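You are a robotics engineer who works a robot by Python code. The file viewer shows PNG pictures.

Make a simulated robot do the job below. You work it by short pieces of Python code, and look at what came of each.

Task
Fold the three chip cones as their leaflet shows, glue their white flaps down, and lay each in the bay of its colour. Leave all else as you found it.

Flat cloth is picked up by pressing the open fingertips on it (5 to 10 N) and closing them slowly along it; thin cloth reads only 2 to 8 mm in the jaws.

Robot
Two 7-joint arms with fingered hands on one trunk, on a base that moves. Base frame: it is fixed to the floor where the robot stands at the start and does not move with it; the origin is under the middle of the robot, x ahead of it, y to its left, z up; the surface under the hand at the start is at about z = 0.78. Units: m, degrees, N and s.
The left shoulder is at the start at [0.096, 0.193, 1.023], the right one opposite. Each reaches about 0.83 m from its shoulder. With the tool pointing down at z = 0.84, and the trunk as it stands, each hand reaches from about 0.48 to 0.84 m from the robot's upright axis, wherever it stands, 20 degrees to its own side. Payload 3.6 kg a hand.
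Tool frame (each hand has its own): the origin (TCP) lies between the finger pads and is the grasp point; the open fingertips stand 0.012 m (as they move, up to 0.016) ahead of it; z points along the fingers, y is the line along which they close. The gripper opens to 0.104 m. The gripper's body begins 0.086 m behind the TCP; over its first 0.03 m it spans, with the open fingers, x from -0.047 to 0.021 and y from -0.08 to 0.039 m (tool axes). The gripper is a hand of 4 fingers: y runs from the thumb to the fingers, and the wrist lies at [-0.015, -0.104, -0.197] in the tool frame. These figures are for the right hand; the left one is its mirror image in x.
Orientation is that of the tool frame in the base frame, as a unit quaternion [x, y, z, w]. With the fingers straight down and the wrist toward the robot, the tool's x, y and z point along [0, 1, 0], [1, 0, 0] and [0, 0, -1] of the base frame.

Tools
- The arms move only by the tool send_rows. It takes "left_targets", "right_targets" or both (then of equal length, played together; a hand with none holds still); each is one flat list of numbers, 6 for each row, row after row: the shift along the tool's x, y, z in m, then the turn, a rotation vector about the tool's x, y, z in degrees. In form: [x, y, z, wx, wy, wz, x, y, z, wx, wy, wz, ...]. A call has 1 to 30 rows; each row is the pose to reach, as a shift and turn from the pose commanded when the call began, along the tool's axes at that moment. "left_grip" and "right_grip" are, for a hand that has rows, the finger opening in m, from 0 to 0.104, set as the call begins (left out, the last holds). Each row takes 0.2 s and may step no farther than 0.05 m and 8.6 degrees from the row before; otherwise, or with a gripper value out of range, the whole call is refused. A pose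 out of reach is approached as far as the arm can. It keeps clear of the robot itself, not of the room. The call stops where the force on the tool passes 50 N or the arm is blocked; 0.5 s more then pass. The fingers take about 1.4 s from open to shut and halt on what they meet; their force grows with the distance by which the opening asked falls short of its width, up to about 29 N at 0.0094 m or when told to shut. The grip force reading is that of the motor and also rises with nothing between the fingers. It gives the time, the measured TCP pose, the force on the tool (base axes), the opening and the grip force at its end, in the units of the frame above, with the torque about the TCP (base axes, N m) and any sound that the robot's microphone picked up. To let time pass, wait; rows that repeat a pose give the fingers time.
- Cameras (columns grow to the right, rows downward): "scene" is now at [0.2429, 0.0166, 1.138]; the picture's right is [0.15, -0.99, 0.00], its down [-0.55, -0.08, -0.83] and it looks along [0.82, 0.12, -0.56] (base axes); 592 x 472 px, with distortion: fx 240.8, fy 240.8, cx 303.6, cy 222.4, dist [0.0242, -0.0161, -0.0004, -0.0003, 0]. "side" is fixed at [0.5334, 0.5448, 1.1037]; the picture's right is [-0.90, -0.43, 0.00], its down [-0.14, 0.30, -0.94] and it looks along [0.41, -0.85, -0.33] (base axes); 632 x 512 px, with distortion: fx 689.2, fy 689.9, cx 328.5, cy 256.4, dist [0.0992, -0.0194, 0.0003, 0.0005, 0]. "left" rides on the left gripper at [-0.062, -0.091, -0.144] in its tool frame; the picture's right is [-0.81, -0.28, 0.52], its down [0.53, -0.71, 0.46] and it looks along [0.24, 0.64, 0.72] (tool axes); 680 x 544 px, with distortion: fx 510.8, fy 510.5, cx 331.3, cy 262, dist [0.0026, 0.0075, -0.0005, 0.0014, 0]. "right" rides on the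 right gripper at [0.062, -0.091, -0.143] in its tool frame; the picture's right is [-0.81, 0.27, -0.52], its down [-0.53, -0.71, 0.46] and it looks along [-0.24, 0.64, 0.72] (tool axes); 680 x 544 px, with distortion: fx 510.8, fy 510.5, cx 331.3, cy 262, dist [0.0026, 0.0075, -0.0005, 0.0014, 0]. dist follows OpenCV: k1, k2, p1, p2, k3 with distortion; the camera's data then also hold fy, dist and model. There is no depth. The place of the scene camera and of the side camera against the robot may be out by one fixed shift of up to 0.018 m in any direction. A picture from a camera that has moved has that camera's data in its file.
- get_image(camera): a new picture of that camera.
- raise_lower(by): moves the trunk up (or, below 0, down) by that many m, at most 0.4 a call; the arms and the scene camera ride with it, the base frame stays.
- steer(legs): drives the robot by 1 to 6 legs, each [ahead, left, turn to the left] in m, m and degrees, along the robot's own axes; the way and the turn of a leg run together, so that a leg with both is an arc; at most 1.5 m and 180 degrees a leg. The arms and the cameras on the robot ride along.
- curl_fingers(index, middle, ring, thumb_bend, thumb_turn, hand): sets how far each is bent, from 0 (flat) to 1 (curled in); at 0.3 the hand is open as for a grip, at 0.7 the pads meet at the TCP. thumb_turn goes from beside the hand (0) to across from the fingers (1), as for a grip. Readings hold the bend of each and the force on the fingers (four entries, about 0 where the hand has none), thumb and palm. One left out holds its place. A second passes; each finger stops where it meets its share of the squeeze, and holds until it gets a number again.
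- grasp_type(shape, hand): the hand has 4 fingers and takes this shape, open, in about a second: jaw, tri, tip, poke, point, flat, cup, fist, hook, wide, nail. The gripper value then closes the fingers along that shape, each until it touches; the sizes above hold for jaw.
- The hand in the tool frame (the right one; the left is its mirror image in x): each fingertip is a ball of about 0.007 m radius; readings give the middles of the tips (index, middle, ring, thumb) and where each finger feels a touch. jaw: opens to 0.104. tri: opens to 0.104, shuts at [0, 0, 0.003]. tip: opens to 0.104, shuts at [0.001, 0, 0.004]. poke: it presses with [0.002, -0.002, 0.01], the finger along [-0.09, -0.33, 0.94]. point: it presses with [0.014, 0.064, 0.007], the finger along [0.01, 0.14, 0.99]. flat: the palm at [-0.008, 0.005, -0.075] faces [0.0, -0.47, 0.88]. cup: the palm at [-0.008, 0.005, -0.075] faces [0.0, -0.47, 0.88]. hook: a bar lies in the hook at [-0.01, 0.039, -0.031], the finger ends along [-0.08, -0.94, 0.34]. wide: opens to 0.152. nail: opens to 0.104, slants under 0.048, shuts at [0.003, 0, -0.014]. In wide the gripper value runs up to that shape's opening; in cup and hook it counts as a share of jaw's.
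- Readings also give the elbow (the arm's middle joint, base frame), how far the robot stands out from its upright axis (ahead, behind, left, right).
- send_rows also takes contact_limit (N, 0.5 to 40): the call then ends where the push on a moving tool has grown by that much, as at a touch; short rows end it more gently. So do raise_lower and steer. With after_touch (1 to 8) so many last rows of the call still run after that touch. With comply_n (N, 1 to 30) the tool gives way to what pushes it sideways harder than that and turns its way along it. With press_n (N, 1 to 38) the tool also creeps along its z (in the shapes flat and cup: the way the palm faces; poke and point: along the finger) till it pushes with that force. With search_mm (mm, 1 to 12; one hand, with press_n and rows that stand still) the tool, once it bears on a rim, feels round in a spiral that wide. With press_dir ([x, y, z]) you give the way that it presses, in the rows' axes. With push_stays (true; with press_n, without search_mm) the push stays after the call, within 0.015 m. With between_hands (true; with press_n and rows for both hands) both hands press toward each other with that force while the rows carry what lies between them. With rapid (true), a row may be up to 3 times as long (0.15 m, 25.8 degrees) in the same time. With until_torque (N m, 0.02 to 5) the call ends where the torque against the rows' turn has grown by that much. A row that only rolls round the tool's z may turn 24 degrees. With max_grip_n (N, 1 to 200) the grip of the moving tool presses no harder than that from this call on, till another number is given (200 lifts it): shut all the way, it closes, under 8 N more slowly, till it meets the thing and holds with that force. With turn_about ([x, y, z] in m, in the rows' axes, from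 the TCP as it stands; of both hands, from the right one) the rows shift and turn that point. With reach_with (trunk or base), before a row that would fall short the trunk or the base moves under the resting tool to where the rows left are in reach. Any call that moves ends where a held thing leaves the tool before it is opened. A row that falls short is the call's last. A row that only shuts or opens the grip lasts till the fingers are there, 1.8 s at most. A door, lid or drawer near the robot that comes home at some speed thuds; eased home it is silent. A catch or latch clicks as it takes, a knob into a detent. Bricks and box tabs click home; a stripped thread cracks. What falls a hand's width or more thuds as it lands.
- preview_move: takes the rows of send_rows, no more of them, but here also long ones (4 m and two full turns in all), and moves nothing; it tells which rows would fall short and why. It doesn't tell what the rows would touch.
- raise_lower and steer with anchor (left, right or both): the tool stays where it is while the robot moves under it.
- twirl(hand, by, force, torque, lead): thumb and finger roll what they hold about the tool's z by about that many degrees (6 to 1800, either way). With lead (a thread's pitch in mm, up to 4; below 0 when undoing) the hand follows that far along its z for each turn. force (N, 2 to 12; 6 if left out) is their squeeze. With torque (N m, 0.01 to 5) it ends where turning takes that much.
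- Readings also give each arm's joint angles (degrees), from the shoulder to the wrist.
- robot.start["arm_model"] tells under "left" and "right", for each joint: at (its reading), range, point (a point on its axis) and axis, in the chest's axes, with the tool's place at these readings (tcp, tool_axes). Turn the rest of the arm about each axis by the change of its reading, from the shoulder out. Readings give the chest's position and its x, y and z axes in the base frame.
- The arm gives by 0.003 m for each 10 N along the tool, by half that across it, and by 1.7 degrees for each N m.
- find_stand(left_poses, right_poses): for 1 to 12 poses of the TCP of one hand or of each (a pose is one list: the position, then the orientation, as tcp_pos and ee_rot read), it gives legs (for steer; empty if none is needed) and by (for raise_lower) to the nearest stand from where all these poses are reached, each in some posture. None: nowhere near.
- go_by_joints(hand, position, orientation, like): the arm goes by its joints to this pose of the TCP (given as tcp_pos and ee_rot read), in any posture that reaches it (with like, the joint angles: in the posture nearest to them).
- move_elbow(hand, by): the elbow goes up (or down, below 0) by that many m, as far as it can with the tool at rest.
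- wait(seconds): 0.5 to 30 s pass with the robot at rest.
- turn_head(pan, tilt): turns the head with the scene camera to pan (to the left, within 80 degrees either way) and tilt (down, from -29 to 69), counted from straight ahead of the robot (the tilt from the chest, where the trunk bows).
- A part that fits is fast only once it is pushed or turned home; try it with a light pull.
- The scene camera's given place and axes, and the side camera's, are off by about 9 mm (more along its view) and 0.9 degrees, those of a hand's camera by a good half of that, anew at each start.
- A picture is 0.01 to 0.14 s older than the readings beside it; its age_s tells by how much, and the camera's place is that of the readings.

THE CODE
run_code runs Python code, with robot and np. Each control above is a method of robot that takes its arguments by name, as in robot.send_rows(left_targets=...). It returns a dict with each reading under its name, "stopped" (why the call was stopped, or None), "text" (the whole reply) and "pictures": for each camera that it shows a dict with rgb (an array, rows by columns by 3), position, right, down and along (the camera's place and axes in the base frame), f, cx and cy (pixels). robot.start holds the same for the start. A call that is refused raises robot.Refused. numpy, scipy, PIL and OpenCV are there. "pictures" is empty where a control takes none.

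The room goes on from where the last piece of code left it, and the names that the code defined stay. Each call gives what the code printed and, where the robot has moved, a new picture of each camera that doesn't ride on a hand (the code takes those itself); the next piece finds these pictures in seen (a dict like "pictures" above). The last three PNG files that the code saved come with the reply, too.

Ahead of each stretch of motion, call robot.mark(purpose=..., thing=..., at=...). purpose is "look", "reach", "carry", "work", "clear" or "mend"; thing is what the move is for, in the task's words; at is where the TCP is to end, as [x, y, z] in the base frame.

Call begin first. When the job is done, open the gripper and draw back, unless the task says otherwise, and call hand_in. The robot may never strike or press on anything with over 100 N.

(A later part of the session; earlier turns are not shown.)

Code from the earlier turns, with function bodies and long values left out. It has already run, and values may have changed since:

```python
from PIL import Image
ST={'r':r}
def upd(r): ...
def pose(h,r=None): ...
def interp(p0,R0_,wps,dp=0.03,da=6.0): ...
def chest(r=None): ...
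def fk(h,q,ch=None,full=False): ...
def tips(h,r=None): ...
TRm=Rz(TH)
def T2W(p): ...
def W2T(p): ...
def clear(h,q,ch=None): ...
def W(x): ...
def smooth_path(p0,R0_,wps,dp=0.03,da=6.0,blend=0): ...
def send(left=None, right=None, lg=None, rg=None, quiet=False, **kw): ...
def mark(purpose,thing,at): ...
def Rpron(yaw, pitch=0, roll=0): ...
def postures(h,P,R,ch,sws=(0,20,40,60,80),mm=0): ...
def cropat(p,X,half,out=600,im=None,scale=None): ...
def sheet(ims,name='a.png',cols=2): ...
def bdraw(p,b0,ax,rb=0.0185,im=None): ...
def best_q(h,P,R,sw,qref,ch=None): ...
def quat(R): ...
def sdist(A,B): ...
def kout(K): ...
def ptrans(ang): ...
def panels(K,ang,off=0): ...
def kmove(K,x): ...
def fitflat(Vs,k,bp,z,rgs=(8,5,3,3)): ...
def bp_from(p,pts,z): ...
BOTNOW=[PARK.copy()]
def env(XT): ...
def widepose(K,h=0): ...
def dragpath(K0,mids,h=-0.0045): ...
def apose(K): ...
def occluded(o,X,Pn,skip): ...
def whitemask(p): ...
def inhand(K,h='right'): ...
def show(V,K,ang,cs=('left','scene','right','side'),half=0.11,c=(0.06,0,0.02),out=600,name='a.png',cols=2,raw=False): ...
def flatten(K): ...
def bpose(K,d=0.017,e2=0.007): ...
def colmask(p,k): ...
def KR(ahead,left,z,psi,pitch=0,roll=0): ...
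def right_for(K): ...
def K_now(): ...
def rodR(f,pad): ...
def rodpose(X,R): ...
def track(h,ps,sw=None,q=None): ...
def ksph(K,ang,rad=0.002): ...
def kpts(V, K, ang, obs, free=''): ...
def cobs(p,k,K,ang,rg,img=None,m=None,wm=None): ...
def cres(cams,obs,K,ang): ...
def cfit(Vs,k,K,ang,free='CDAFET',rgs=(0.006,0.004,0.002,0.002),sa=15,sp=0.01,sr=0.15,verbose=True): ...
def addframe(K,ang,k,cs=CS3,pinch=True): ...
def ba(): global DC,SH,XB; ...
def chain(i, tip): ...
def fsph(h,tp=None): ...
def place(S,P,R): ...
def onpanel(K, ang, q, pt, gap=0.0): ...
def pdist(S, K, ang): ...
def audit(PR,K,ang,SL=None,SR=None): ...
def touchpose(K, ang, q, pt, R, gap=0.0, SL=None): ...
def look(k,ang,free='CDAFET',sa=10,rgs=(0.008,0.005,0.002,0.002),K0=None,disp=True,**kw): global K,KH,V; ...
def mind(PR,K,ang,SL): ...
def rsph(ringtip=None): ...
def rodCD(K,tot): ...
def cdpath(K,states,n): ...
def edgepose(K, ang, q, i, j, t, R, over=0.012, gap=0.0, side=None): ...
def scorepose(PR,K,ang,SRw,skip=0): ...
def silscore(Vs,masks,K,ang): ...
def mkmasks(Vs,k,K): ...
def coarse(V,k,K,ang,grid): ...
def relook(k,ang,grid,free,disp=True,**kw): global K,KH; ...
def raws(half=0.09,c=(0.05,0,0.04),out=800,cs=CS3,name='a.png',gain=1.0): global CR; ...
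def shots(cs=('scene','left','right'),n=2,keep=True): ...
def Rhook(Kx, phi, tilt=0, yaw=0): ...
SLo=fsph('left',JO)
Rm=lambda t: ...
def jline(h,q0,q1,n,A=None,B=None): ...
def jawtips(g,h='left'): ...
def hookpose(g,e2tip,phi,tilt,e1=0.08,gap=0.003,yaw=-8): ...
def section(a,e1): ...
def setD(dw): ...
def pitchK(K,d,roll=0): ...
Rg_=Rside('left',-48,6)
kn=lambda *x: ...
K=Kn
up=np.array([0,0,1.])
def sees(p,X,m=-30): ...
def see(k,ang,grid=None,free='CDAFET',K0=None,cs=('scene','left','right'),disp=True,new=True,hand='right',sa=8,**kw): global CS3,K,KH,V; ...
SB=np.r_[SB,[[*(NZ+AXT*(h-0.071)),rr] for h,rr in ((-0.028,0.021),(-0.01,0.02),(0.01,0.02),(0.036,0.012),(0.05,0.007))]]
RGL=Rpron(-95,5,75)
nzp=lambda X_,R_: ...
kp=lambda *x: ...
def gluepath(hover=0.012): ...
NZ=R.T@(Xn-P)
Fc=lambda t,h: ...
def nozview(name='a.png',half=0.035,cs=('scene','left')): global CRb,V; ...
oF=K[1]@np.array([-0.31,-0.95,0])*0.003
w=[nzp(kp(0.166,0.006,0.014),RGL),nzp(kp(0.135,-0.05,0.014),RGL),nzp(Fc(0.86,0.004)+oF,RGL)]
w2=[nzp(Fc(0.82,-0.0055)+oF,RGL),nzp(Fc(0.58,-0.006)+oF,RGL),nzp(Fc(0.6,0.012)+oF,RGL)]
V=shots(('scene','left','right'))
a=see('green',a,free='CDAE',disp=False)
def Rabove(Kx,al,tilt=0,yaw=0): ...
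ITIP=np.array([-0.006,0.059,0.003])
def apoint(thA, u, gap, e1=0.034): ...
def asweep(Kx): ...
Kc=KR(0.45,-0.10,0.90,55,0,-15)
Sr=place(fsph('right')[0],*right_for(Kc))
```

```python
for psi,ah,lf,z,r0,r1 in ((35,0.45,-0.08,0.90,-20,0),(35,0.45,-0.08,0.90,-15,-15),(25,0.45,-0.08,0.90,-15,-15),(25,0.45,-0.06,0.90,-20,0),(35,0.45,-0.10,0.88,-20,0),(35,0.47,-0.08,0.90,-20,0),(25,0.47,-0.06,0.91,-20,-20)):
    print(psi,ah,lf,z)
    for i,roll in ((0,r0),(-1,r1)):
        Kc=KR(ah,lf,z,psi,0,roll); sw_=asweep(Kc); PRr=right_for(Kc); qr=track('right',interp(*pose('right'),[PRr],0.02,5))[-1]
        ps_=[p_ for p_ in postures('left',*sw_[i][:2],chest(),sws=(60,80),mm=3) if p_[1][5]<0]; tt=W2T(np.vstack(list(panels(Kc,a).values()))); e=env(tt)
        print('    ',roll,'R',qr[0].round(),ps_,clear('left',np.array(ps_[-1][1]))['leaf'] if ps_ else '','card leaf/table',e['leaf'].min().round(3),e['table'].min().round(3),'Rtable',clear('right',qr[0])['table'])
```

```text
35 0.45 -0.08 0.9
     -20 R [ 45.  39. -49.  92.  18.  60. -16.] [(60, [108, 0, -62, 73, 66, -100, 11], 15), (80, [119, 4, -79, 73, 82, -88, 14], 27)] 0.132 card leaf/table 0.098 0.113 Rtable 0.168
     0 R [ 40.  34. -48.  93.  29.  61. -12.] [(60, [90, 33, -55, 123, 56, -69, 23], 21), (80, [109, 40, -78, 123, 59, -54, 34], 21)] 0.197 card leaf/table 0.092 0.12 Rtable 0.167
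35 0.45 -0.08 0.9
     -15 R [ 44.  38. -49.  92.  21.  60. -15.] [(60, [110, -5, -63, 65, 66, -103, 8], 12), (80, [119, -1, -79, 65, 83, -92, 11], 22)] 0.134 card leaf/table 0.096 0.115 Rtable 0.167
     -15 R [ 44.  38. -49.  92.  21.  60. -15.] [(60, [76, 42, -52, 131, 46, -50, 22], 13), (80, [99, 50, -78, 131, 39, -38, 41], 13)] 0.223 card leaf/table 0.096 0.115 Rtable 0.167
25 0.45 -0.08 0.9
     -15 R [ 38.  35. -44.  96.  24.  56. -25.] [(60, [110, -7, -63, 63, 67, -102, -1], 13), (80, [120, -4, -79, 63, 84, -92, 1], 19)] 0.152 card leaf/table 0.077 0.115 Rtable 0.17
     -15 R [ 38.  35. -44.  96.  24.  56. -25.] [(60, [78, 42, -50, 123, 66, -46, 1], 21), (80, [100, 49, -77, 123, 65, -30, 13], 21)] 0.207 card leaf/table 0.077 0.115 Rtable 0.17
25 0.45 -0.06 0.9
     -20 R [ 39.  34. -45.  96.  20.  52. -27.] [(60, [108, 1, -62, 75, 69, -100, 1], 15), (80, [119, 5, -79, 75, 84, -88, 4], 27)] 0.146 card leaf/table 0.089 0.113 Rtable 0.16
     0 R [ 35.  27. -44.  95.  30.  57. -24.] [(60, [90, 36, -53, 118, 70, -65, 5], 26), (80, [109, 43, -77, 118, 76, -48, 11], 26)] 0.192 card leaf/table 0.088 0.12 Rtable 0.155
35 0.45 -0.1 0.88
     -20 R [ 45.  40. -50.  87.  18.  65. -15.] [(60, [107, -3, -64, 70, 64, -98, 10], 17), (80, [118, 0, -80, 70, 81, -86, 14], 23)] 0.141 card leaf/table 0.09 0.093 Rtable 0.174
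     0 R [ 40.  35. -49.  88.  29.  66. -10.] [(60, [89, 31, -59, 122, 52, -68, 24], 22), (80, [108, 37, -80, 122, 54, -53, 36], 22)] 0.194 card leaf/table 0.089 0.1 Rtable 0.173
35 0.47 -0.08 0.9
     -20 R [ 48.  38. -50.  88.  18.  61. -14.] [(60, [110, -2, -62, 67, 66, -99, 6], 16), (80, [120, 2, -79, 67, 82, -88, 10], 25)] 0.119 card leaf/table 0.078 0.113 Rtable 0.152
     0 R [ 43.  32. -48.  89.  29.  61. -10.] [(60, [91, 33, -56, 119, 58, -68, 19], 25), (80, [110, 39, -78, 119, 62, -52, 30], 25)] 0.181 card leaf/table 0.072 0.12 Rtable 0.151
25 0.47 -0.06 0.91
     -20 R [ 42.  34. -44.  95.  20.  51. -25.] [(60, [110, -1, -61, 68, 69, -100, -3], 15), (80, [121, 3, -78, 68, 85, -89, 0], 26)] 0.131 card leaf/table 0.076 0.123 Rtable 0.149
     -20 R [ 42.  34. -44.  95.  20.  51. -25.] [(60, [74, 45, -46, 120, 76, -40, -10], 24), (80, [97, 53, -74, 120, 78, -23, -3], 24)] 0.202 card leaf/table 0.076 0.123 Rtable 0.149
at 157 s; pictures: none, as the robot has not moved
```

```python
def jaudit(q0,q1,S,Kx=None,ang=None,Sr=None,n=11,bot=None):
    old=BOTNOW[0]
    if bot is not None: BOTNOW[0]=np.array(bot,float)
    for t in np.linspace(0,1,n):
        q=q0+(q1-q0)*t; PR=fk('left',q); Sp=place(S,*PR); e=env(W2T(Sp[:,:3])); c=clear('left',q)
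        print(round(t,2),W2T(PR[0]).round(3),{k:round(min(float((e[k]-Sp[:,3]).min()),c[k]),3) for k in e if k in ('table','leaf','bottle')},'cone',round(min(v.min() for v in pdist(Sp,Kx,ang).values()),3) if Kx else '','right',round(sdist(Sp,Sr),3) if Sr is not None else '')
    BOTNOW[0]=old
print('earlier swing'); jaudit(np.array([9.3,13.9,3.7,130.1,132.8,-34.8,-95.9]),np.array([-1.3,15.7,-5.4,127.0,111.4,38.4,-14.2]),fsph('left',jawtips(0.078))[0],bot=[0.075,-0.04,0],n=9)
KC=KR(0.45,-0.06,0.905,28,0,-15); SrC=place(fsph('right')[0],*right_for(KC)); sw_=asweep(KC)
PARK=np.array([0.085,-0.045,0]); Ppk=T2W([PARK[0],PARK[1],0.0465])
Pback=Ppk-Rg_[:,2]*0.055+up*0.03; qb=best_q('left',Pback,Rg_,25,np.array([13,17,-14,117,112,48,-15]))
S0=(sw_[0][0]+KC[1]@np.array([0,-0.022,0.012]),sw_[0][1])
for sw in (70,):
    q1=best_q('left',*S0,sw,np.array([119,0,-79,66,84,-91,3])); print(qb.round(),q1.round()); jaudit(qb,q1,SLo[0],KC,a,SrC,bot=PARK)
```

```text
earlier swing
0.0 [-0.086 -0.127  0.202] {'table': 0.127, 'leaf': 0.295, 'bottle': 0.14} cone  right 
0.12 [-0.065 -0.127  0.181] {'table': 0.126, 'leaf': 0.281, 'bottle': 0.124} cone  right 
0.25 [-0.044 -0.122  0.16 ] {'table': 0.12, 'leaf': 0.276, 'bottle': 0.094} cone  right 
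0.38 [-0.025 -0.113  0.139] {'table': 0.108, 'leaf': 0.281, 'bottle': 0.058} cone  right 
0.5 [-0.007 -0.098  0.119] {'table': 0.093, 'leaf': 0.295, 'bottle': 0.023} cone  right 
0.62 [ 0.008 -0.079  0.1  ] {'table': 0.077, 'leaf': 0.305, 'bottle': 0.003} cone  right 
0.75 [ 0.021 -0.056  0.083] {'table': 0.061, 'leaf': 0.319, 'bottle': -0.007} cone  right 
0.88 [ 0.031 -0.028  0.069] {'table': 0.04, 'leaf': 0.338, 'bottle': 0.006} cone  right 
1.0 [0.036 0.004 0.058] {'table': 0.039, 'leaf': 0.363, 'bottle': 0.043} cone  right 
[  2.  19.  -6. 130. 120.  43. -21.] [117.  -5. -70.  61.  76. -99.   1.]
0.0 [ 0.048 -0.004  0.082] {'table': 0.059, 'leaf': 0.349, 'bottle': 0.053} cone 0.181 right 0.227
0.1 [ 0.041 -0.11   0.115] {'table': 0.062, 'leaf': 0.261, 'bottle': -0.009} cone 0.085 right 0.137
0.2 [ 0.009 -0.21   0.154] {'table': 0.087, 'leaf': 0.19, 'bottle': 0.07} cone -0.008 right 0.053
0.3 [-0.044 -0.294  0.191] {'table': 0.095, 'leaf': 0.098, 'bottle': 0.122} cone -0.014 right 0.01
0.4 [-0.11  -0.358  0.214] {'table': 0.102, 'leaf': 0.105, 'bottle': 0.128} cone -0.039 right 0.004
0.5 [-0.175 -0.398  0.217] {'table': 0.11, 'leaf': 0.142, 'bottle': 0.127} cone -0.039 right 0.005
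0.6 [-0.222 -0.416  0.2  ] {'table': 0.116, 'leaf': 0.163, 'bottle': 0.132} cone -0.032 right 0.021
0.7 [-0.239 -0.415  0.173] {'table': 0.136, 'leaf': 0.147, 'bottle': 0.13} cone 0.023 right 0.044
0.8 [-0.22  -0.401  0.151] {'table': 0.177, 'leaf': 0.143, 'bottle': 0.134} cone 0.043 right 0.035
0.9 [-0.17  -0.377  0.151] {'table': 0.201, 'leaf': 0.149, 'bottle': 0.165} cone 0.017 right 0.023
1.0 [-0.107 -0.342  0.187] {'table': 0.172, 'leaf': 0.123, 'bottle': 0.213} cone 0.005 right 0.057
at 157 s; pictures: none, as the robot has not moved
```

```python
def minaudit(PRs,S,Kx,ang,Sr,bot,qs=None):
    old=BOTNOW[0]; BOTNOW[0]=None if bot is None else np.array(bot,float); o={}
    for i,PR in enumerate(PRs):
        Sp=place(S,*PR); e=env(W2T(Sp[:,:3])); d={k:float((e[k]-Sp[:,3]).min()) for k in e if k in ('table','leaf','bottle','tray','wall')}
        if qs is not None:
            for k,v in clear('left',qs[i]).items():
                if k in d: d[k]=min(d[k],v)
        if Kx is not None: d['cone']=min(v.min() for v in pdist(Sp,Kx,ang).values())
        if Sr is not None: d['right']=sdist(Sp,Sr)
        for k,v in d.items(): o[k]=round(min(o.get(k,9),float(v)),3)
    BOTNOW[0]=old; return o
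Pback=Ppk-Rg_[:,2]*0.05+up*0.11; qb=best_q('left',Pback,Rg_,35,np.array([13,17,-14,117,112,48,-15])); print(qb.round(),W2T(Pback))
kc=lambda *x:KC[0]+KC[1]@np.array(x)
for pos,al,sw in (((0.06,0.02,0.17),5,70),((0.07,0.04,0.17),0,65),((0.08,0.0,0.18),15,70),((0.09,0.05,0.16),10,65),((0.07,-0.03,0.17),25,70),((0.12,0.03,0.17),10,65)):
    M_=(kc(*pos),Rabove(KC,al)); qm=best_q('left',*M_,sw,np.array([100,30,-60,100,85,-80,0]))
    if qm is None: print('none'); continue
    qs=[qb+(qm-qb)*t for t in np.linspace(0,1,21)]; PRs=[fk('left',q) for q in qs]
    print(pos,al,qm.round(),minaudit(PRs,SLo[0],KC,a,SrC,PARK,qs),[W2T(PRs[i][0]).round(2).tolist() for i in (5,10,15,20)])
```

```text
Traceback (most recent call last):
  File "code114", line 12, in <module>
    Pback=Ppk-Rg_[:,2]*0.05+up*0.11; qb=best_q('left',Pback,Rg_,35,np.array([13,17,-14,117,112,48,-15])); print(qb.round(),W2T(Pback))
                                                                                                                ^^^^^^^^
AttributeError: 'NoneType' object has no attribute 'round'
at 157 s; pictures: none, as the robot has not moved
```

```python
for Pb,Rb in ((T2W([0.085,-0.05,0.175]),Rpron(-55,15,-70)),(T2W([0.085,-0.06,0.175]),Rpron(-60,20,-60)),(T2W([0.085,-0.06,0.175]),Rpron(-55,8,-80))):
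    ps=interp(Ppk,Rg_,[(Ppk+up*0.06,Rg_),(Pb,Rb)],0.02,6); tr=track('left',ps,q=[13,16,-7,115,117,38,-18]); qb=tr[-1][0]; print('lift',qb.round(),round(tr[-1][1],4),minaudit(ps,SLo[0],KC,a,SrC,PARK))
    for pos,al,sw in (((0.06,0.02,0.17),5,70),((0.08,0.0,0.18),15,70),((0.09,0.05,0.16),10,65),((0.12,0.03,0.17),10,65)):
        M_=(kc(*pos),Rabove(KC,al)); qm=best_q('left',*M_,sw,np.array([100,30,-60,100,85,-80,0]))
        if qm is None: print('none'); continue
        qs=[qb+(qm-qb)*t for t in np.linspace(0,1,21)]; PRs=[fk('left',q) for q in qs]
        print('  ',pos,al,qm.round(),minaudit(PRs,SLo[0],KC,a,SrC,PARK,qs),[W2T(PRs[i][0]).round(2).tolist() for i in (5,10,15,20)])
```

```text
lift [ 18.  37.  -9. 137. 144.  52. -52.] 0.0 {'table': 0.032, 'wall': 0.335, 'leaf': 0.307, 'tray': 0.424, 'bottle': 0.033, 'cone': 0.147, 'right': 0.206}
Traceback (most recent call last):
  File "code115", line 4, in <module>
    M_=(kc(*pos),Rabove(KC,al)); qm=best_q('left',*M_,sw,np.array([100,30,-60,100,85,-80,0]))
        ^^
NameError: name 'kc' is not defined
at 157 s; pictures: none, as the robot has not moved
```

```python
kc=lambda *x:KC[0]+KC[1]@np.array(x)
for Pb,Rb in ((T2W([0.085,-0.05,0.175]),Rpron(-55,15,-70)),(T2W([0.085,-0.06,0.175]),Rpron(-60,20,-60))):
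    ps=interp(Ppk,Rg_,[(Ppk+up*0.06,Rg_),(Pb,Rb)],0.02,6); tr=track('left',ps,q=[13,16,-7,115,117,38,-18]); qb=tr[-1][0]; print('lift',qb.round(),round(tr[-1][1],4),minaudit(ps,SLo[0],KC,a,SrC,PARK))
    for pos,al,sw in (((0.06,0.02,0.17),5,70),((0.08,0.0,0.18),15,70),((0.09,0.05,0.16),10,65),((0.12,0.03,0.17),10,65),((0.08,-0.03,0.17),25,70)):
        M_=(kc(*pos),Rabove(KC,al)); qm=best_q('left',*M_,sw,np.array([100,30,-60,100,85,-80,0]))
        if qm is None: print('none'); continue
        qs=[qb+(qm-qb)*t for t in np.linspace(0,1,21)]; PRs=[fk('left',q) for q in qs]
        print('  ',pos,al,qm.round(),minaudit(PRs,SLo[0],KC,a,SrC,PARK,qs),[W2T(PRs[i][0]).round(2).tolist() for i in (5,10,15,20)])
```

```text
lift [ 18.  37.  -9. 137. 144.  52. -52.] 0.0 {'table': 0.032, 'wall': 0.335, 'leaf': 0.307, 'tray': 0.424, 'bottle': 0.033, 'cone': 0.147, 'right': 0.206}
   (0.06, 0.02, 0.17) 5 [114.  44. -59. 116.  89. -69.  10.] {'table': 0.146, 'wall': 0.335, 'leaf': 0.183, 'tray': 0.38, 'bottle': 0.056, 'cone': 0.063, 'right': 0.115} [[0.01, -0.18, 0.33], [-0.12, -0.24, 0.37], [-0.16, -0.25, 0.32], [-0.07, -0.21, 0.28]]
   (0.08, 0.0, 0.18) 15 [121.  34. -61. 102.  92. -81.   7.] {'table': 0.146, 'wall': 0.335, 'leaf': 0.158, 'tray': 0.362, 'bottle': 0.056, 'cone': 0.059, 'right': 0.11} [[0.01, -0.19, 0.32], [-0.11, -0.27, 0.36], [-0.15, -0.28, 0.31], [-0.06, -0.23, 0.3]]
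   (0.09, 0.05, 0.16) 10 [108.  44. -53. 112.  90. -77.   3.] {'table': 0.146, 'wall': 0.335, 'leaf': 0.174, 'tray': 0.364, 'bottle': 0.056, 'cone': 0.051, 'right': 0.106} [[0.01, -0.18, 0.32], [-0.1, -0.24, 0.35], [-0.13, -0.25, 0.29], [-0.04, -0.19, 0.27]]
   (0.12, 0.03, 0.17) 10 [112.  41. -55. 103.  91. -78.  -2.] {'table': 0.146, 'wall': 0.334, 'leaf': 0.144, 'tray': 0.347, 'bottle': 0.056, 'cone': 0.053, 'right': 0.107} [[0.02, -0.18, 0.31], [-0.08, -0.26, 0.34], [-0.1, -0.27, 0.3], [-0.01, -0.21, 0.28]]
   (0.08, -0.03, 0.17) 25 [123.  22. -63.  89.  89. -91.   5.] {'table': 0.137, 'wall': 0.334, 'leaf': 0.14, 'tray': 0.34, 'bottle': 0.056, 'cone': 0.058, 'right': 0.094} [[0.02, -0.21, 0.31], [-0.11, -0.3, 0.35], [-0.15, -0.32, 0.3], [-0.06, -0.27, 0.3]]
lift [ 18.  47.  -9. 136. 147.  46. -55.] 0.0 {'table': 0.032, 'wall': 0.33, 'leaf': 0.307, 'tray': 0.424, 'bottle': 0.033, 'cone': 0.147, 'right': 0.206}
   (0.06, 0.02, 0.17) 5 [114.  44. -59. 116.  89. -69.  10.] {'table': 0.138, 'wall': 0.33, 'leaf': 0.183, 'tray': 0.38, 'bottle': 0.052, 'cone': 0.061, 'right': 0.115} [[0.01, -0.18, 0.31], [-0.11, -0.23, 0.35], [-0.14, -0.24, 0.31], [-0.07, -0.21, 0.28]]
   (0.08, 0.0, 0.18) 15 [121.  34. -61. 102.  92. -81.   7.] {'table': 0.138, 'wall': 0.33, 'leaf': 0.158, 'tray': 0.362, 'bottle': 0.052, 'cone': 0.055, 'right': 0.107} [[0.01, -0.19, 0.3], [-0.09, -0.26, 0.34], [-0.13, -0.27, 0.3], [-0.06, -0.23, 0.3]]
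   (0.09, 0.05, 0.16) 10 [108.  44. -53. 112.  90. -77.   3.] {'table': 0.138, 'wall': 0.33, 'leaf': 0.174, 'tray': 0.364, 'bottle': 0.052, 'cone': 0.052, 'right': 0.107} [[0.01, -0.17, 0.3], [-0.09, -0.23, 0.33], [-0.11, -0.23, 0.28], [-0.04, -0.19, 0.27]]
   (0.12, 0.03, 0.17) 10 [112.  41. -55. 103.  91. -78.  -2.] {'table': 0.138, 'wall': 0.33, 'leaf': 0.144, 'tray': 0.347, 'bottle': 0.052, 'cone': 0.053, 'right': 0.109} [[0.03, -0.18, 0.29], [-0.06, -0.24, 0.32], [-0.08, -0.26, 0.29], [-0.01, -0.21, 0.28]]
   (0.08, -0.03, 0.17) 25 [123.  22. -63.  89.  89. -91.   5.] {'table': 0.138, 'wall': 0.33, 'leaf': 0.14, 'tray': 0.34, 'bottle': 0.052, 'cone': 0.05, 'right': 0.091} [[0.02, -0.2, 0.29], [-0.09, -0.28, 0.32], [-0.13, -0.31, 0.29], [-0.06, -0.27, 0.3]]
at 157 s; pictures: none, as the robot has not moved
```

```python
P,R=pose('left')
w=[(P+up*0.03+TRm@np.array([0.02,0.025,0]),Rpron(-90,5,55)),(T2W([0.0,-0.21,0.265]),Rpron(-78,6,5)),(T2W([0.05,-0.10,0.17]),Rpron(-62,6,-55)),(Ppk+up*0.05,Rg_),(Ppk+up*0.008,Rg_)]
psl=smooth_path(P,R,w,0.032,8.3,2); print(len(psl),minaudit(psl,SB,K,a,Sr,None))
mark('carry','glue bottle',Ppk)
r=send(left=psl[:2],max_grip_n=6,quiet=True)
PRr=right_for(KC); psr=[pose('right')]*8+smooth_path(*pose('right'),[PRr],0.02,4)
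r=send(left=psl[2:]+[(Ppk+up*0.003,Rg_),(Ppk,Rg_)],right=psr)
V=shots(('side','scene','left')); bx=T2W([PARK[0],PARK[1],0.001])
sheet([bdraw(c,bx,up,im=c['rgb'].copy()) for c in [cropat(V[q],bx+up*0.06,0.08,600) for q in ('side','scene','left')]],'a.png',3)
```

```text
25 {'table': 0.005, 'wall': 0.351, 'leaf': 0.127, 'tray': 0.313, 'cone': 0.032, 'right': 0.093}
t 162.9 stopped: None
  left p [0.7815, 0.1056, 0.8243] q [0.421, 0.609, -0.38, 0.554] F [-0.1, -0.6, 1.8] open 0.0309 gf 6.3 ff [3.2, 2.0, 1.3, 0.0, 6.5, 0.1] J [17.0, 28.1, -20.4, 115.5, 116.5, 53.0, -8.5] elb [0.5763, 0.5424, 0.8476]
  right p [0.5224, -0.0351, 0.8965] q [0.463, 0.455, 0.253, 0.717] F [0.5, 0.8, 1.1] open 0.0033 gf 19.7 ff [10.2, 4.7, 1.6, 0.1, 16.4, 0.0] J [39.7, 34.2, -46.2, 95.6, 22.8, 54.5, -24.0] elb [0.0687, 0.0763, 0.8643]
  > left joints allow a turn about the tool's z of: [220.0, -40.0]
  > right joints allow a turn about the tool's z of: [180.0, -260.0]
at 163 s; pictures: scene, side, a.png
```

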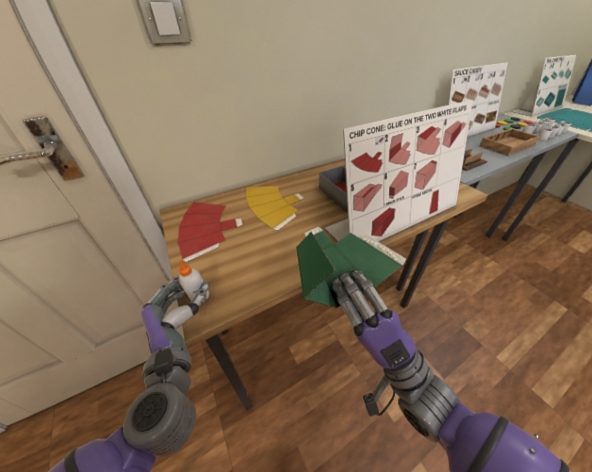

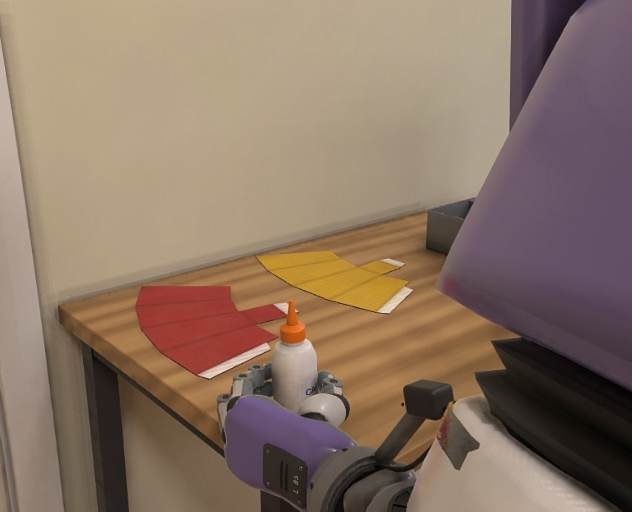

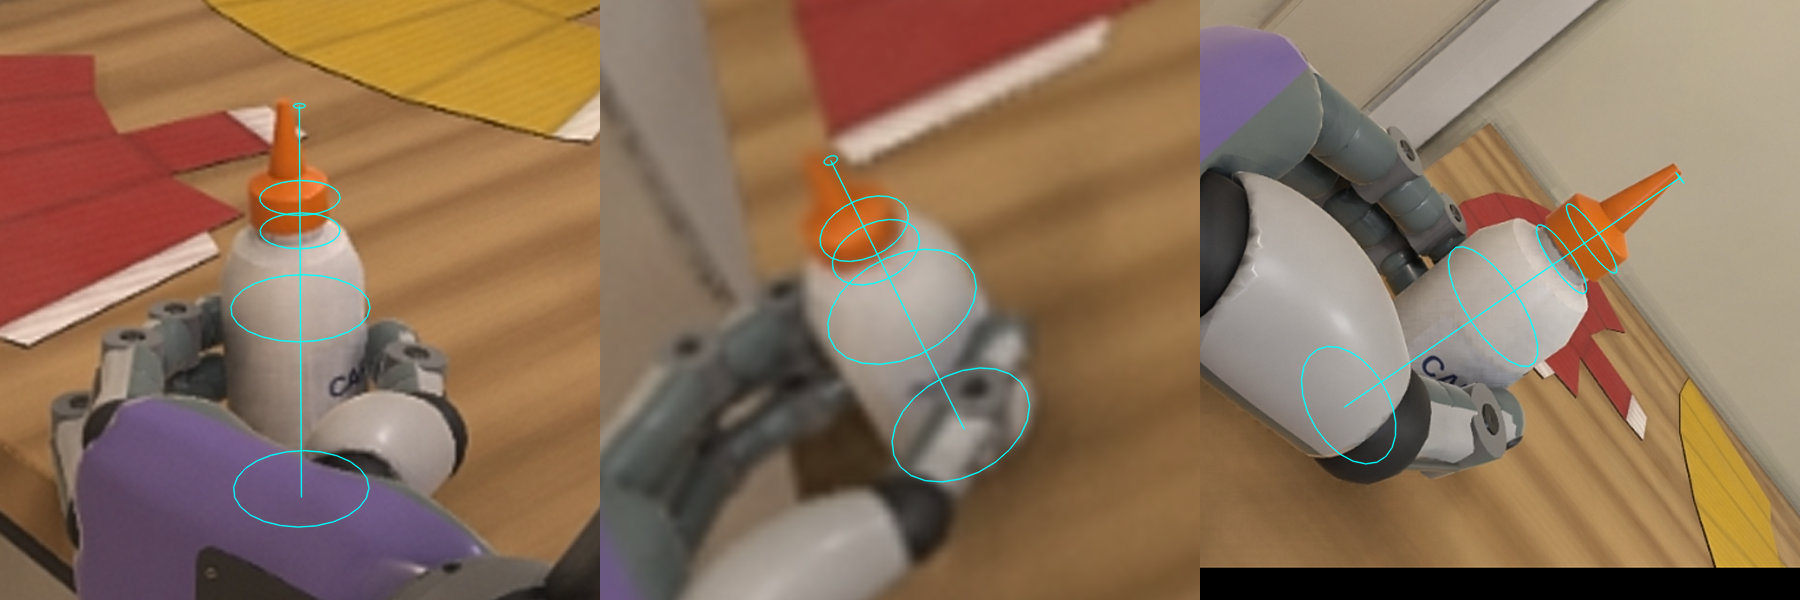

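```python
a=see('green',a,free='CDAE',disp=False,cs=('scene','right')); KC=K; sw_=asweep(KC); SrC=place(fsph('right')[0],*pose('right'))
P,R=pose('left'); Pb,Rb=T2W([0.085,-0.06,0.175]),Rpron(-60,20,-60)
mark('clear','glue bottle',Pb)
r=send(left=[(P,R)]*2+smooth_path(P,R,[(P+up*0.06,R),(Pb,Rb)],0.025,7,1),lg=0.104,max_grip_n=20); BOTNOW[0]=PARK.copy()
M_=(kc(0.075,-0.035,0.165),Rabove(KC,27)); qm=best_q('left',*M_,72,np.array([100,30,-60,100,85,-80,0])); qb=np.array(r['left_joint angles'])
qs=[qb+(qm-qb)*t for t in np.linspace(0,1,21)]; m=minaudit([fk('left',q) for q in qs],SLo[0],KC,a,SrC,PARK,qs); print(qm.round(),m)
S0=(sw_[0][0]+KC[1]@np.array([0,-0.020,0.004]),sw_[0][1]); S1=(sw_[0][0]+KC[1]@np.array([0.01,-0.018,0.05]),Rabove(KC,40))
ps=smooth_path(*M_,[S1,S0],0.03,7,1); tr=track('left',ps,q=qm); m2=minaudit(ps,SLo[0],KC,a,SrC,PARK,[q for q,e in tr]); print(tr[-1],m2)
if min(m.values())>0.03 and m2['cone']>0.002:
    mark('reach','green chip cone',S0[0])
    r=upd(robot.go_by_joints(hand='left',position=W(M_[0]),orientation=quat(M_[1]),like=qm.round(1).tolist()))
    r=send(left=smooth_path(*pose('left'),[S1,S0],0.03,7,1))
a=see('green',a,free='CDAE')
```

```text
fit [43, 80] inl 0.97 ang {'C': 50.5, 'D': 99.7, 'A': -2.3, 'F': 0.0, 'E': -1.4, 'T': 0.0} sd [0.8 0.4 0.2 1.  1.7 1.4 0.6]
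in hand (array([ 0.0366,  0.0069, -0.0069]), array([ 0.4,  9. , 11.5]))
t 167.0 stopped: None
  left p [0.7745, 0.0941, 0.9552] q [0.676, 0.463, -0.248, 0.516] F [0.3, -1.0, -0.2] open 0.1047 gf 0.1 ff [0.0, 0.0, 0.0, 0.0, 0.0, 0.0] J [22.2, 57.0, -17.6, 135.6, 142.7, 52.5, -43.1] elb [0.7002, 0.572, 0.9478]
  > left joints allow a turn about the tool's z of: [300.0, -20.0]
[125.  18. -65.  85.  89. -93.   4.] {'table': 0.138, 'wall': 0.33, 'leaf': 0.134, 'tray': 0.336, 'bottle': 0.052, 'cone': 0.044, 'right': 0.078}
(array([120.8588,  -5.9065, -78.7123,  57.8321,  83.2158, -94.1897,  -0.2963]), np.float64(2.451751395708772e-05)) {'table': 0.164, 'wall': 0.446, 'leaf': 0.123, 'tray': 0.274, 'bottle': 0.226, 'cone': 0.005, 'right': 0.049}
t 172.5 stopped: None
  left p [0.4901, -0.1022, 0.9551] q [0.931, -0.244, 0.076, -0.261] F [0.1, -0.6, 0.4] open 0.1047 gf 0.1 ff [0.0, 0.1, 0.0, 0.1, 0.0, 0.0] J [123.8, -5.4, -83.9, 58.0, 88.6, -90.9, -0.1] elb [0.6107, 0.1425, 1.1456]
  > left joints allow a turn about the tool's z of: [30.0, -70.0]
fit [41, 33, 81] inl 0.98 ang {'C': 49.9, 'D': 99.6, 'A': -2.3, 'F': 0.0, 'E': -1.4, 'T': 0.0} sd [0.7 0.4 0.2 0.9 1.6 1.3 0.6]
in hand (array([ 0.0363,  0.0077, -0.0069]), array([ 1.5,  8.7, 11.6]))
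at 173 s; pictures: scene, side, a.png
```

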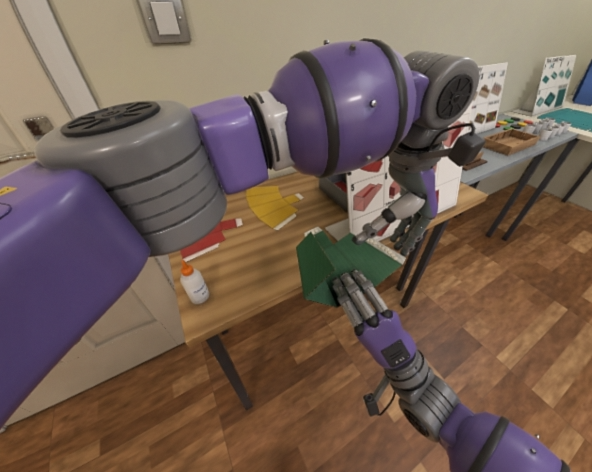

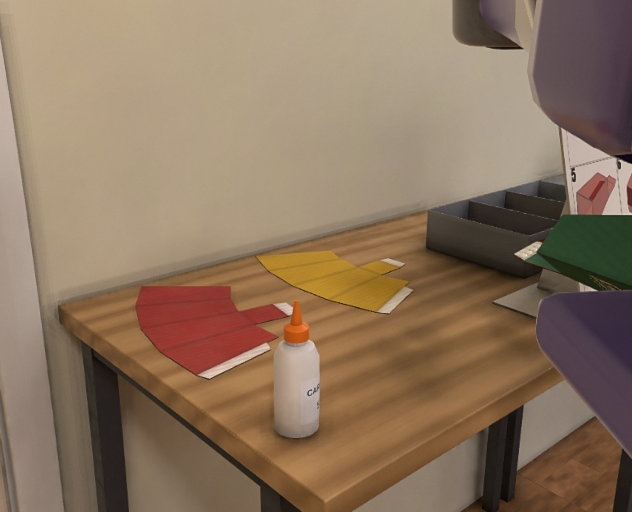

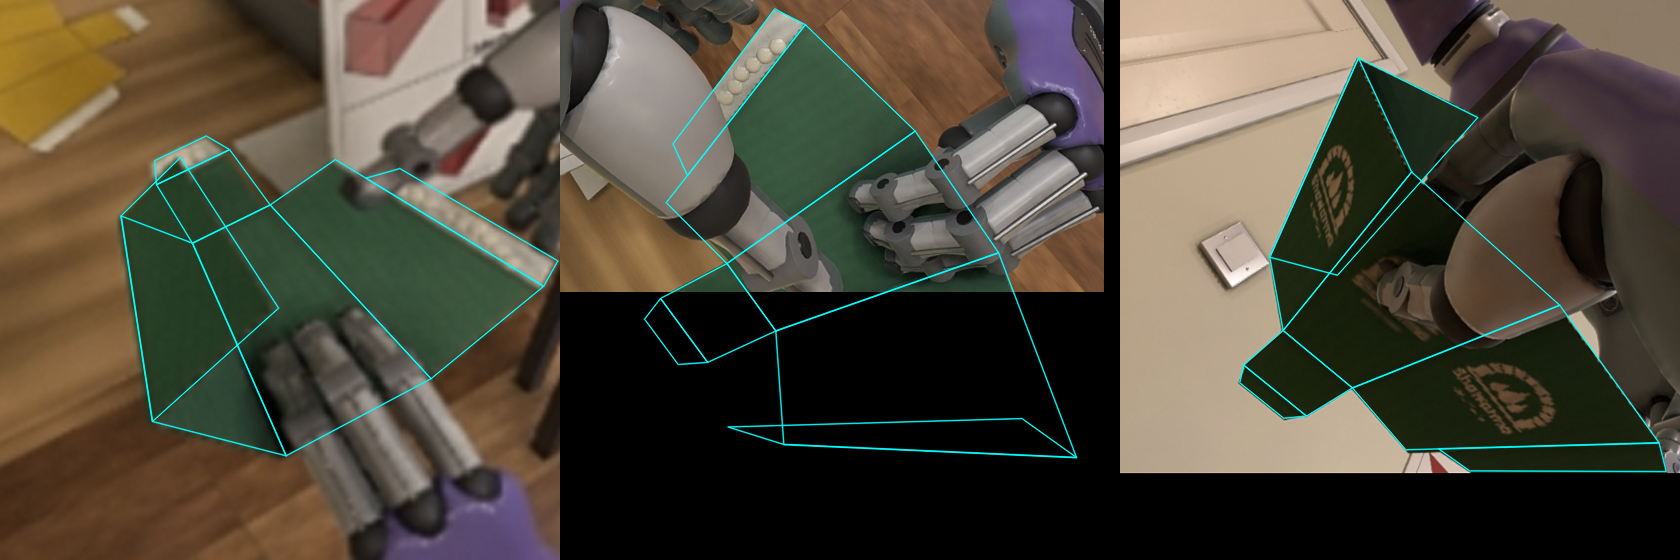

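```python
KC=K; sw_=asweep(KC); wps=[(p_,R_) for p_,R_,th in sw_]
ps=interp(*pose('left'),wps[:6],0.014,6); print(len(ps))
mark('work','green chip cone',wps[-1][0])
r=send(left=ps); print(r['left_touch'],r['right_finger forces'])
a=see('green',[50,99,70,0,0,0],grid=dict(A=range(50,90,5),F=(0,15,30)),free='CDAF',c=(0.05,0,0.04),half=0.1)
print(((tips('left')-K[0])@K[1]).round(4))
```

```text
12
t 175.4 stopped: None
  left p [0.5291, -0.0289, 0.9753] q [0.968, -0.246, -0.008, 0.056] F [0.1, 0.1, -0.4] open 0.1019 gf 0.0 ff [0.3, 0.0, 0.0, 0.1, 0.1, 0.1] J [111.2, 36.2, -72.2, 114.6, 75.9, -62.3, 15.8] elb [0.7695, 0.298, 1.092]
  > left joints allow a turn about the tool's z of: [180.0, -190.0]
[[-0.0068, 0.0454, -0.0055], None, None, None] [10.5, 4.7, 1.9, 0.1, 17.3, 0.0]
coarse [(4343, [50.0, 99.0, 85.0, 30.0, 0.0, 0.0]), (4698, [50.0, 99.0, 85.0, 15.0, 0.0, 0.0]), (4943, [50.0, 99.0, 80.0, 30.0, 0.0, 0.0])]
fit [21, 48, 60] inl 0.99 ang {'C': 50.8, 'D': 98.2, 'A': 77.9, 'F': 49.5, 'E': 0.0, 'T': 0.0} sd [0.6 0.4 0.2 0.9 1.  0.8 2.6]
in hand (array([ 0.0361,  0.007 , -0.0057]), array([ 1.2, 10.2, 10.6]))
[[ 0.0329 -0.0545  0.0619]
 [ 0.0489 -0.0616  0.0606]
 [ 0.0665 -0.0632  0.0642]
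 [ 0.0371  0.056   0.0786]]
at 176 s; pictures: scene, side, a.png
```

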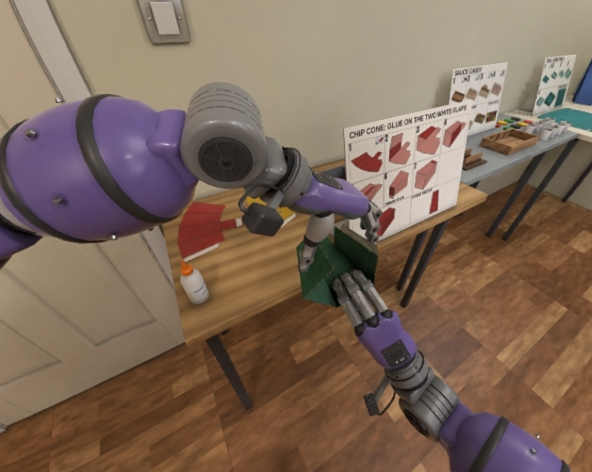

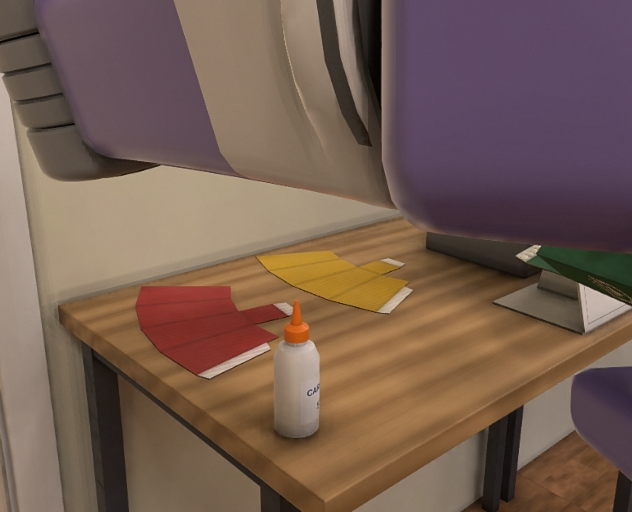

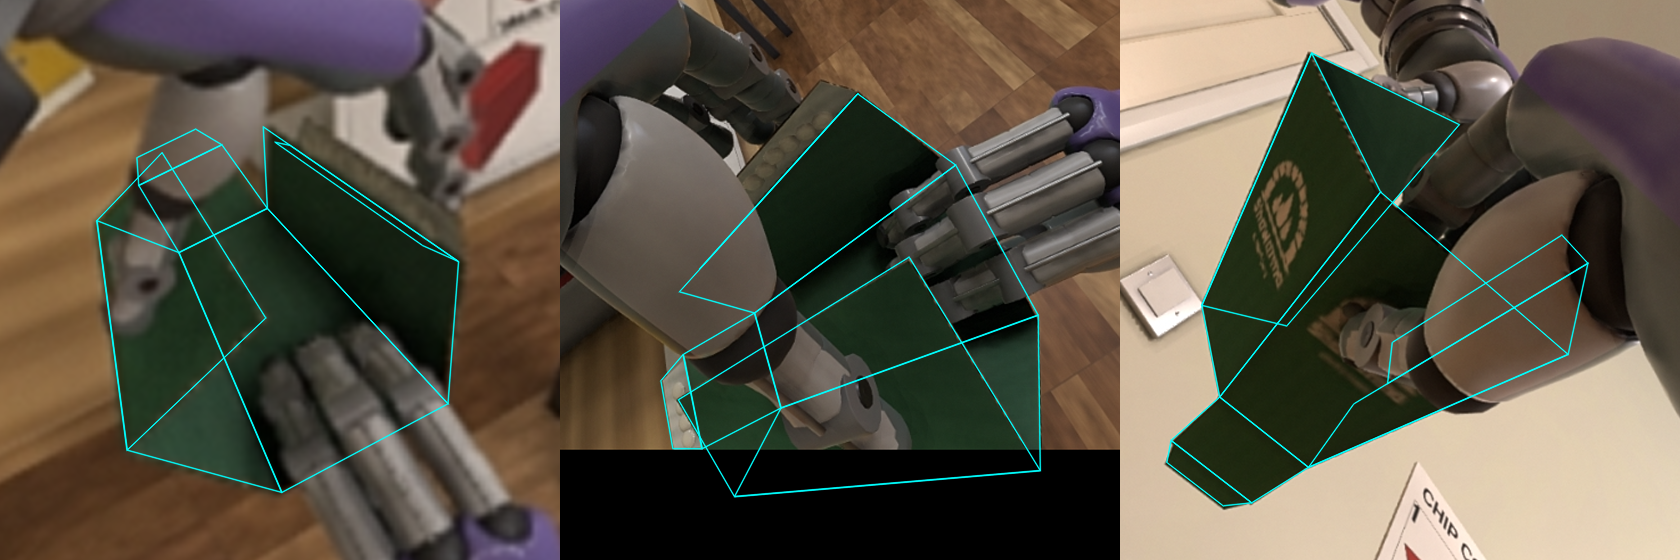

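```python
a[3]=0; Sr_,tr_=fsph('right'); Sr_=place(Sr_,*pose('right'))
for th in (85,90,95,100,105): print(th,round(float(pdist(Sr_,K,[50,99,th,0,0,0])['A'][tr_==2].min()),4))
print(ST['r']['left_fingertips'],((tips('right')-K[0])@K[1]).round(4))
SLc=fsph('left')
def thA_for(PR,F=0):
    S=place(SLc[0],*PR)
    for th in np.arange(60,120,1.0):
        d=pdist(S,K,[50,99,th,F,0,0])
        if min(d['F'][SLc[1]==0].min(),d['A'][SLc[1]==0].min())>0: return th
print('model says A =',thA_for(pose('left')))
for th,u,al,gp in ((83,0.067,-2,0.003),(88,0.067,-9,0.003),(90,0.066,-14,0.003),(90,0.066,-17,0.003)):
    R_=Rabove(K,al); PR=(K[0]+K[1]@apoint(th,u,gp,0.034)-R_@ITIP,R_); S=place(SLc[0],*PR); d=pdist(S,K,a)
    print(th,al,thA_for(PR),{k:round(float(d[k][SLc[1]==3].min()),4) for k in 'CD'},((S[38,:3]-K[0])@K[1]).round(3),section(a,0.04))
```

```text
85 0.0037
90 0.0034
95 0.003
100 0.0019
105 -0.0
[[-0.0058, 0.0515, 0.0035], [0.0101, 0.0589, 0.0043], [0.0278, 0.0602, 0.0009], [-0.0005, -0.0602, 0.0025]] [[ 0.0372  0.0147  0.0035]
 [ 0.0379 -0.0026  0.0033]
 [ 0.0345 -0.0191  0.0039]
 [ 0.0373  0.0073 -0.0083]]
model says A = 60.0
83 -2 60.0 {'C': 0.0066, 'D': 0.0045} [0.04  0.07  0.061] (array([0.067, 0.046]), array([0.017, 0.075]))
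88 -9 60.0 {'C': -0.002, 'D': -0.0021} [0.039 0.074 0.048] (array([0.067, 0.046]), array([0.017, 0.075]))
90 -14 60.0 {'C': 0.0018, 'D': 0.003} [0.04  0.075 0.038] (array([0.067, 0.046]), array([0.017, 0.075]))
90 -17 60.0 {'C': 0.0038, 'D': 0.0045} [0.04  0.073 0.032] (array([0.067, 0.046]), array([0.017, 0.075]))
at 176 s; pictures: none, as the robot has not moved
```

```python
mark('work','green chip cone',pose('left')[0])
r=upd(robot.curl_fingers(hand='left',thumb_bend=0.15)); print(r['left_fingertips'],r['left_bend'],r['left_finger forces'])
IT=np.array(r['left_fingertips'][0]); wps=[]
for th,u,al,gp in ((83,0.067,-3,0.0005),(88,0.067,-13,0.0005)):
    R_=Rabove(K,al); wps.append((K[0]+K[1]@apoint(th,u,gp,0.034)-R_@IT,R_))
ps=interp(*pose('left'),wps,0.012,5); SLc=fsph('left')
for PR in ps:
    S=place(SLc[0],*PR); d=pdist(S,K,a); print({k:round(float(d[k][SLc[1]==3].min()),4) for k in 'CD'},((S[38,:3]-K[0])@K[1]).round(3))
mark('work','green chip cone',wps[-1][0])
r=send(left=ps); print(r['left_fingertips'],r['left_touch'])
a=see('green',[50,99,88,0,0,0],grid=dict(A=range(75,105,4)),free='CDA',c=(0.05,0,0.04),half=0.1)
print(((tips('left')-K[0])@K[1]).round(4))
```

```text
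[[-0.0055, 0.0465, 0.0063], [0.0101, 0.0589, 0.0043], [0.0278, 0.0602, 0.0009], [0.0017, -0.0722, -0.0034]] [0.38, 0.3, 0.3, 0.19, 0.97] [0.6, 0.0, 0.1, 0.1, 0.0, 0.1]
{'C': 0.0256, 'D': 0.0202} [0.04  0.069 0.081]
{'C': 0.02, 'D': 0.0163} [0.041 0.071 0.075]
{'C': 0.0145, 'D': 0.0123} [0.041 0.072 0.069]
{'C': 0.0062, 'D': 0.0053} [0.041 0.075 0.059]
{'C': 0.0011, 'D': 0.001} [0.041 0.077 0.049]
t 177.9 stopped: None
  left p [0.533, -0.0256, 0.9632] q [0.94, -0.244, -0.068, 0.228] F [-0.9, 0.1, 0.3] open 0.1034 gf 0.2 ff [0.3, 0.1, 0.0, 0.0, 0.0, 0.0] J [96.0, 48.2, -68.7, 122.5, 67.5, -36.5, 11.7] elb [0.785, 0.3741, 1.0402]
  > left joints allow a turn about the tool's z of: [190.0, -140.0]
[[-0.0055, 0.0465, 0.0063], [0.0101, 0.0589, 0.0043], [0.0278, 0.0602, 0.0009], [0.0017, -0.0722, -0.0034]] [[-0.0069, 0.0379, -0.0046], None, None, None]
coarse [(4371, [50.0, 99.0, 99.0, 0.0, 0.0, 0.0]), (4616, [50.0, 99.0, 95.0, 0.0, 0.0, 0.0]), (4691, [50.0, 99.0, 103.0, 0.0, 0.0, 0.0])]
fit [18, 29, 56] inl 0.95 ang {'C': 50.7, 'D': 100.5, 'A': 95.3, 'F': 0.0, 'E': 0.0, 'T': 0.0} sd [0.8 0.6 0.2 1.1 1.4 0.8]
in hand (array([ 0.0365,  0.0069, -0.0061]), array([ 1.4, 10.3, 10.2]))
[[ 0.0345 -0.0433  0.0662]
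 [ 0.05   -0.055   0.071 ]
 [ 0.0677 -0.0556  0.0746]
 [ 0.0421  0.0745  0.0491]]
at 178 s; pictures: scene, side, a.png
```

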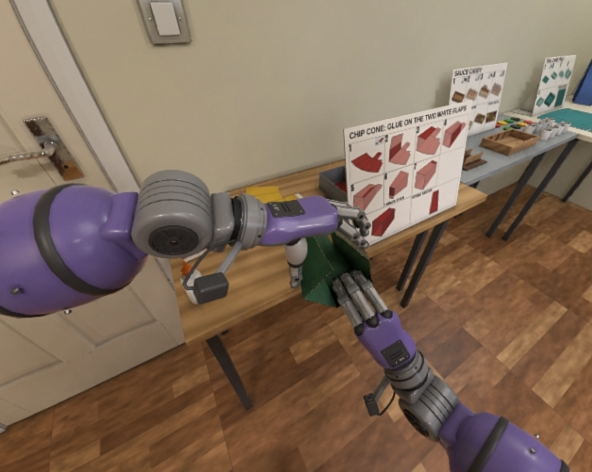

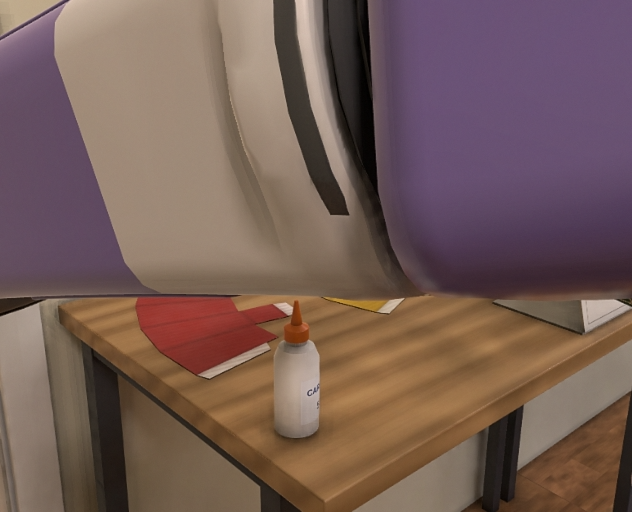

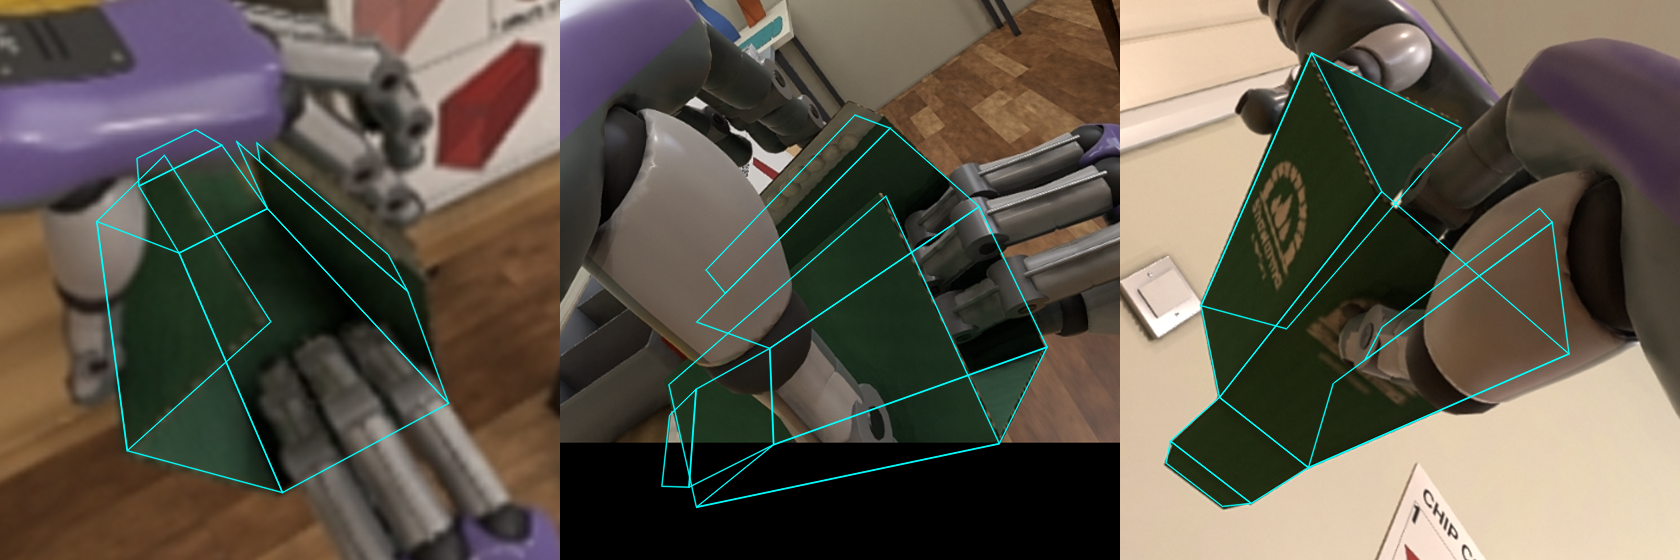

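```python
r=upd(robot.curl_fingers(hand='left',thumb_bend=0.47)); print(r['time_s'],r['left_fingertips'],r['left_bend'],r['left_finger forces'],r['left_touch'])
a=see('green',[85,99,89,0,0,0],grid=dict(C=range(70,100,4),D=range(85,110,5)),free='CDA',c=(0.04,0,0.04),half=0.075,sa=4)
print(((tips('left')-K[0])@K[1]).round(4),section(a,0.035))
raws(half=0.06,c=(0.035,0,0.05),gain=1.6,name='b.png')
```

```text
178.7 [[-0.0055, 0.0465, 0.0063], [0.0101, 0.0589, 0.0043], [0.0278, 0.0602, 0.0009], [-0.003, -0.0571, 0.0023]] [0.38, 0.3, 0.3, 0.16, 1.0] [0.5, 0.0, 0.0, 0.1, 0.1, 0.0] [[-0.0066, 0.0383, -0.0042], None, None, None]
coarse [(4074, [70.0, 100.0, 89.0, 0.0, 0.0, 0.0]), (4083, [70.0, 95.0, 89.0, 0.0, 0.0, 0.0]), (4088, [70.0, 90.0, 89.0, 0.0, 0.0, 0.0])]
fit [35, 38, 54] inl 0.98 ang {'C': 73.1, 'D': 96.0, 'A': 87.3, 'F': 0.0, 'E': 0.0, 'T': 0.0} sd [0.6 0.4 0.2 0.9 1.  0.7]
in hand (array([ 0.0371,  0.007 , -0.0045]), array([1.4, 9.3, 7.3]))
[[ 0.0363 -0.0469  0.0651]
 [ 0.0519 -0.0588  0.0689]
 [ 0.0697 -0.0596  0.0722]
 [ 0.0391  0.0558  0.0509]] (array([0.047, 0.058]), array([-0.01 ,  0.067]))
at 179 s; pictures: scene, side, a.png, b.png
```

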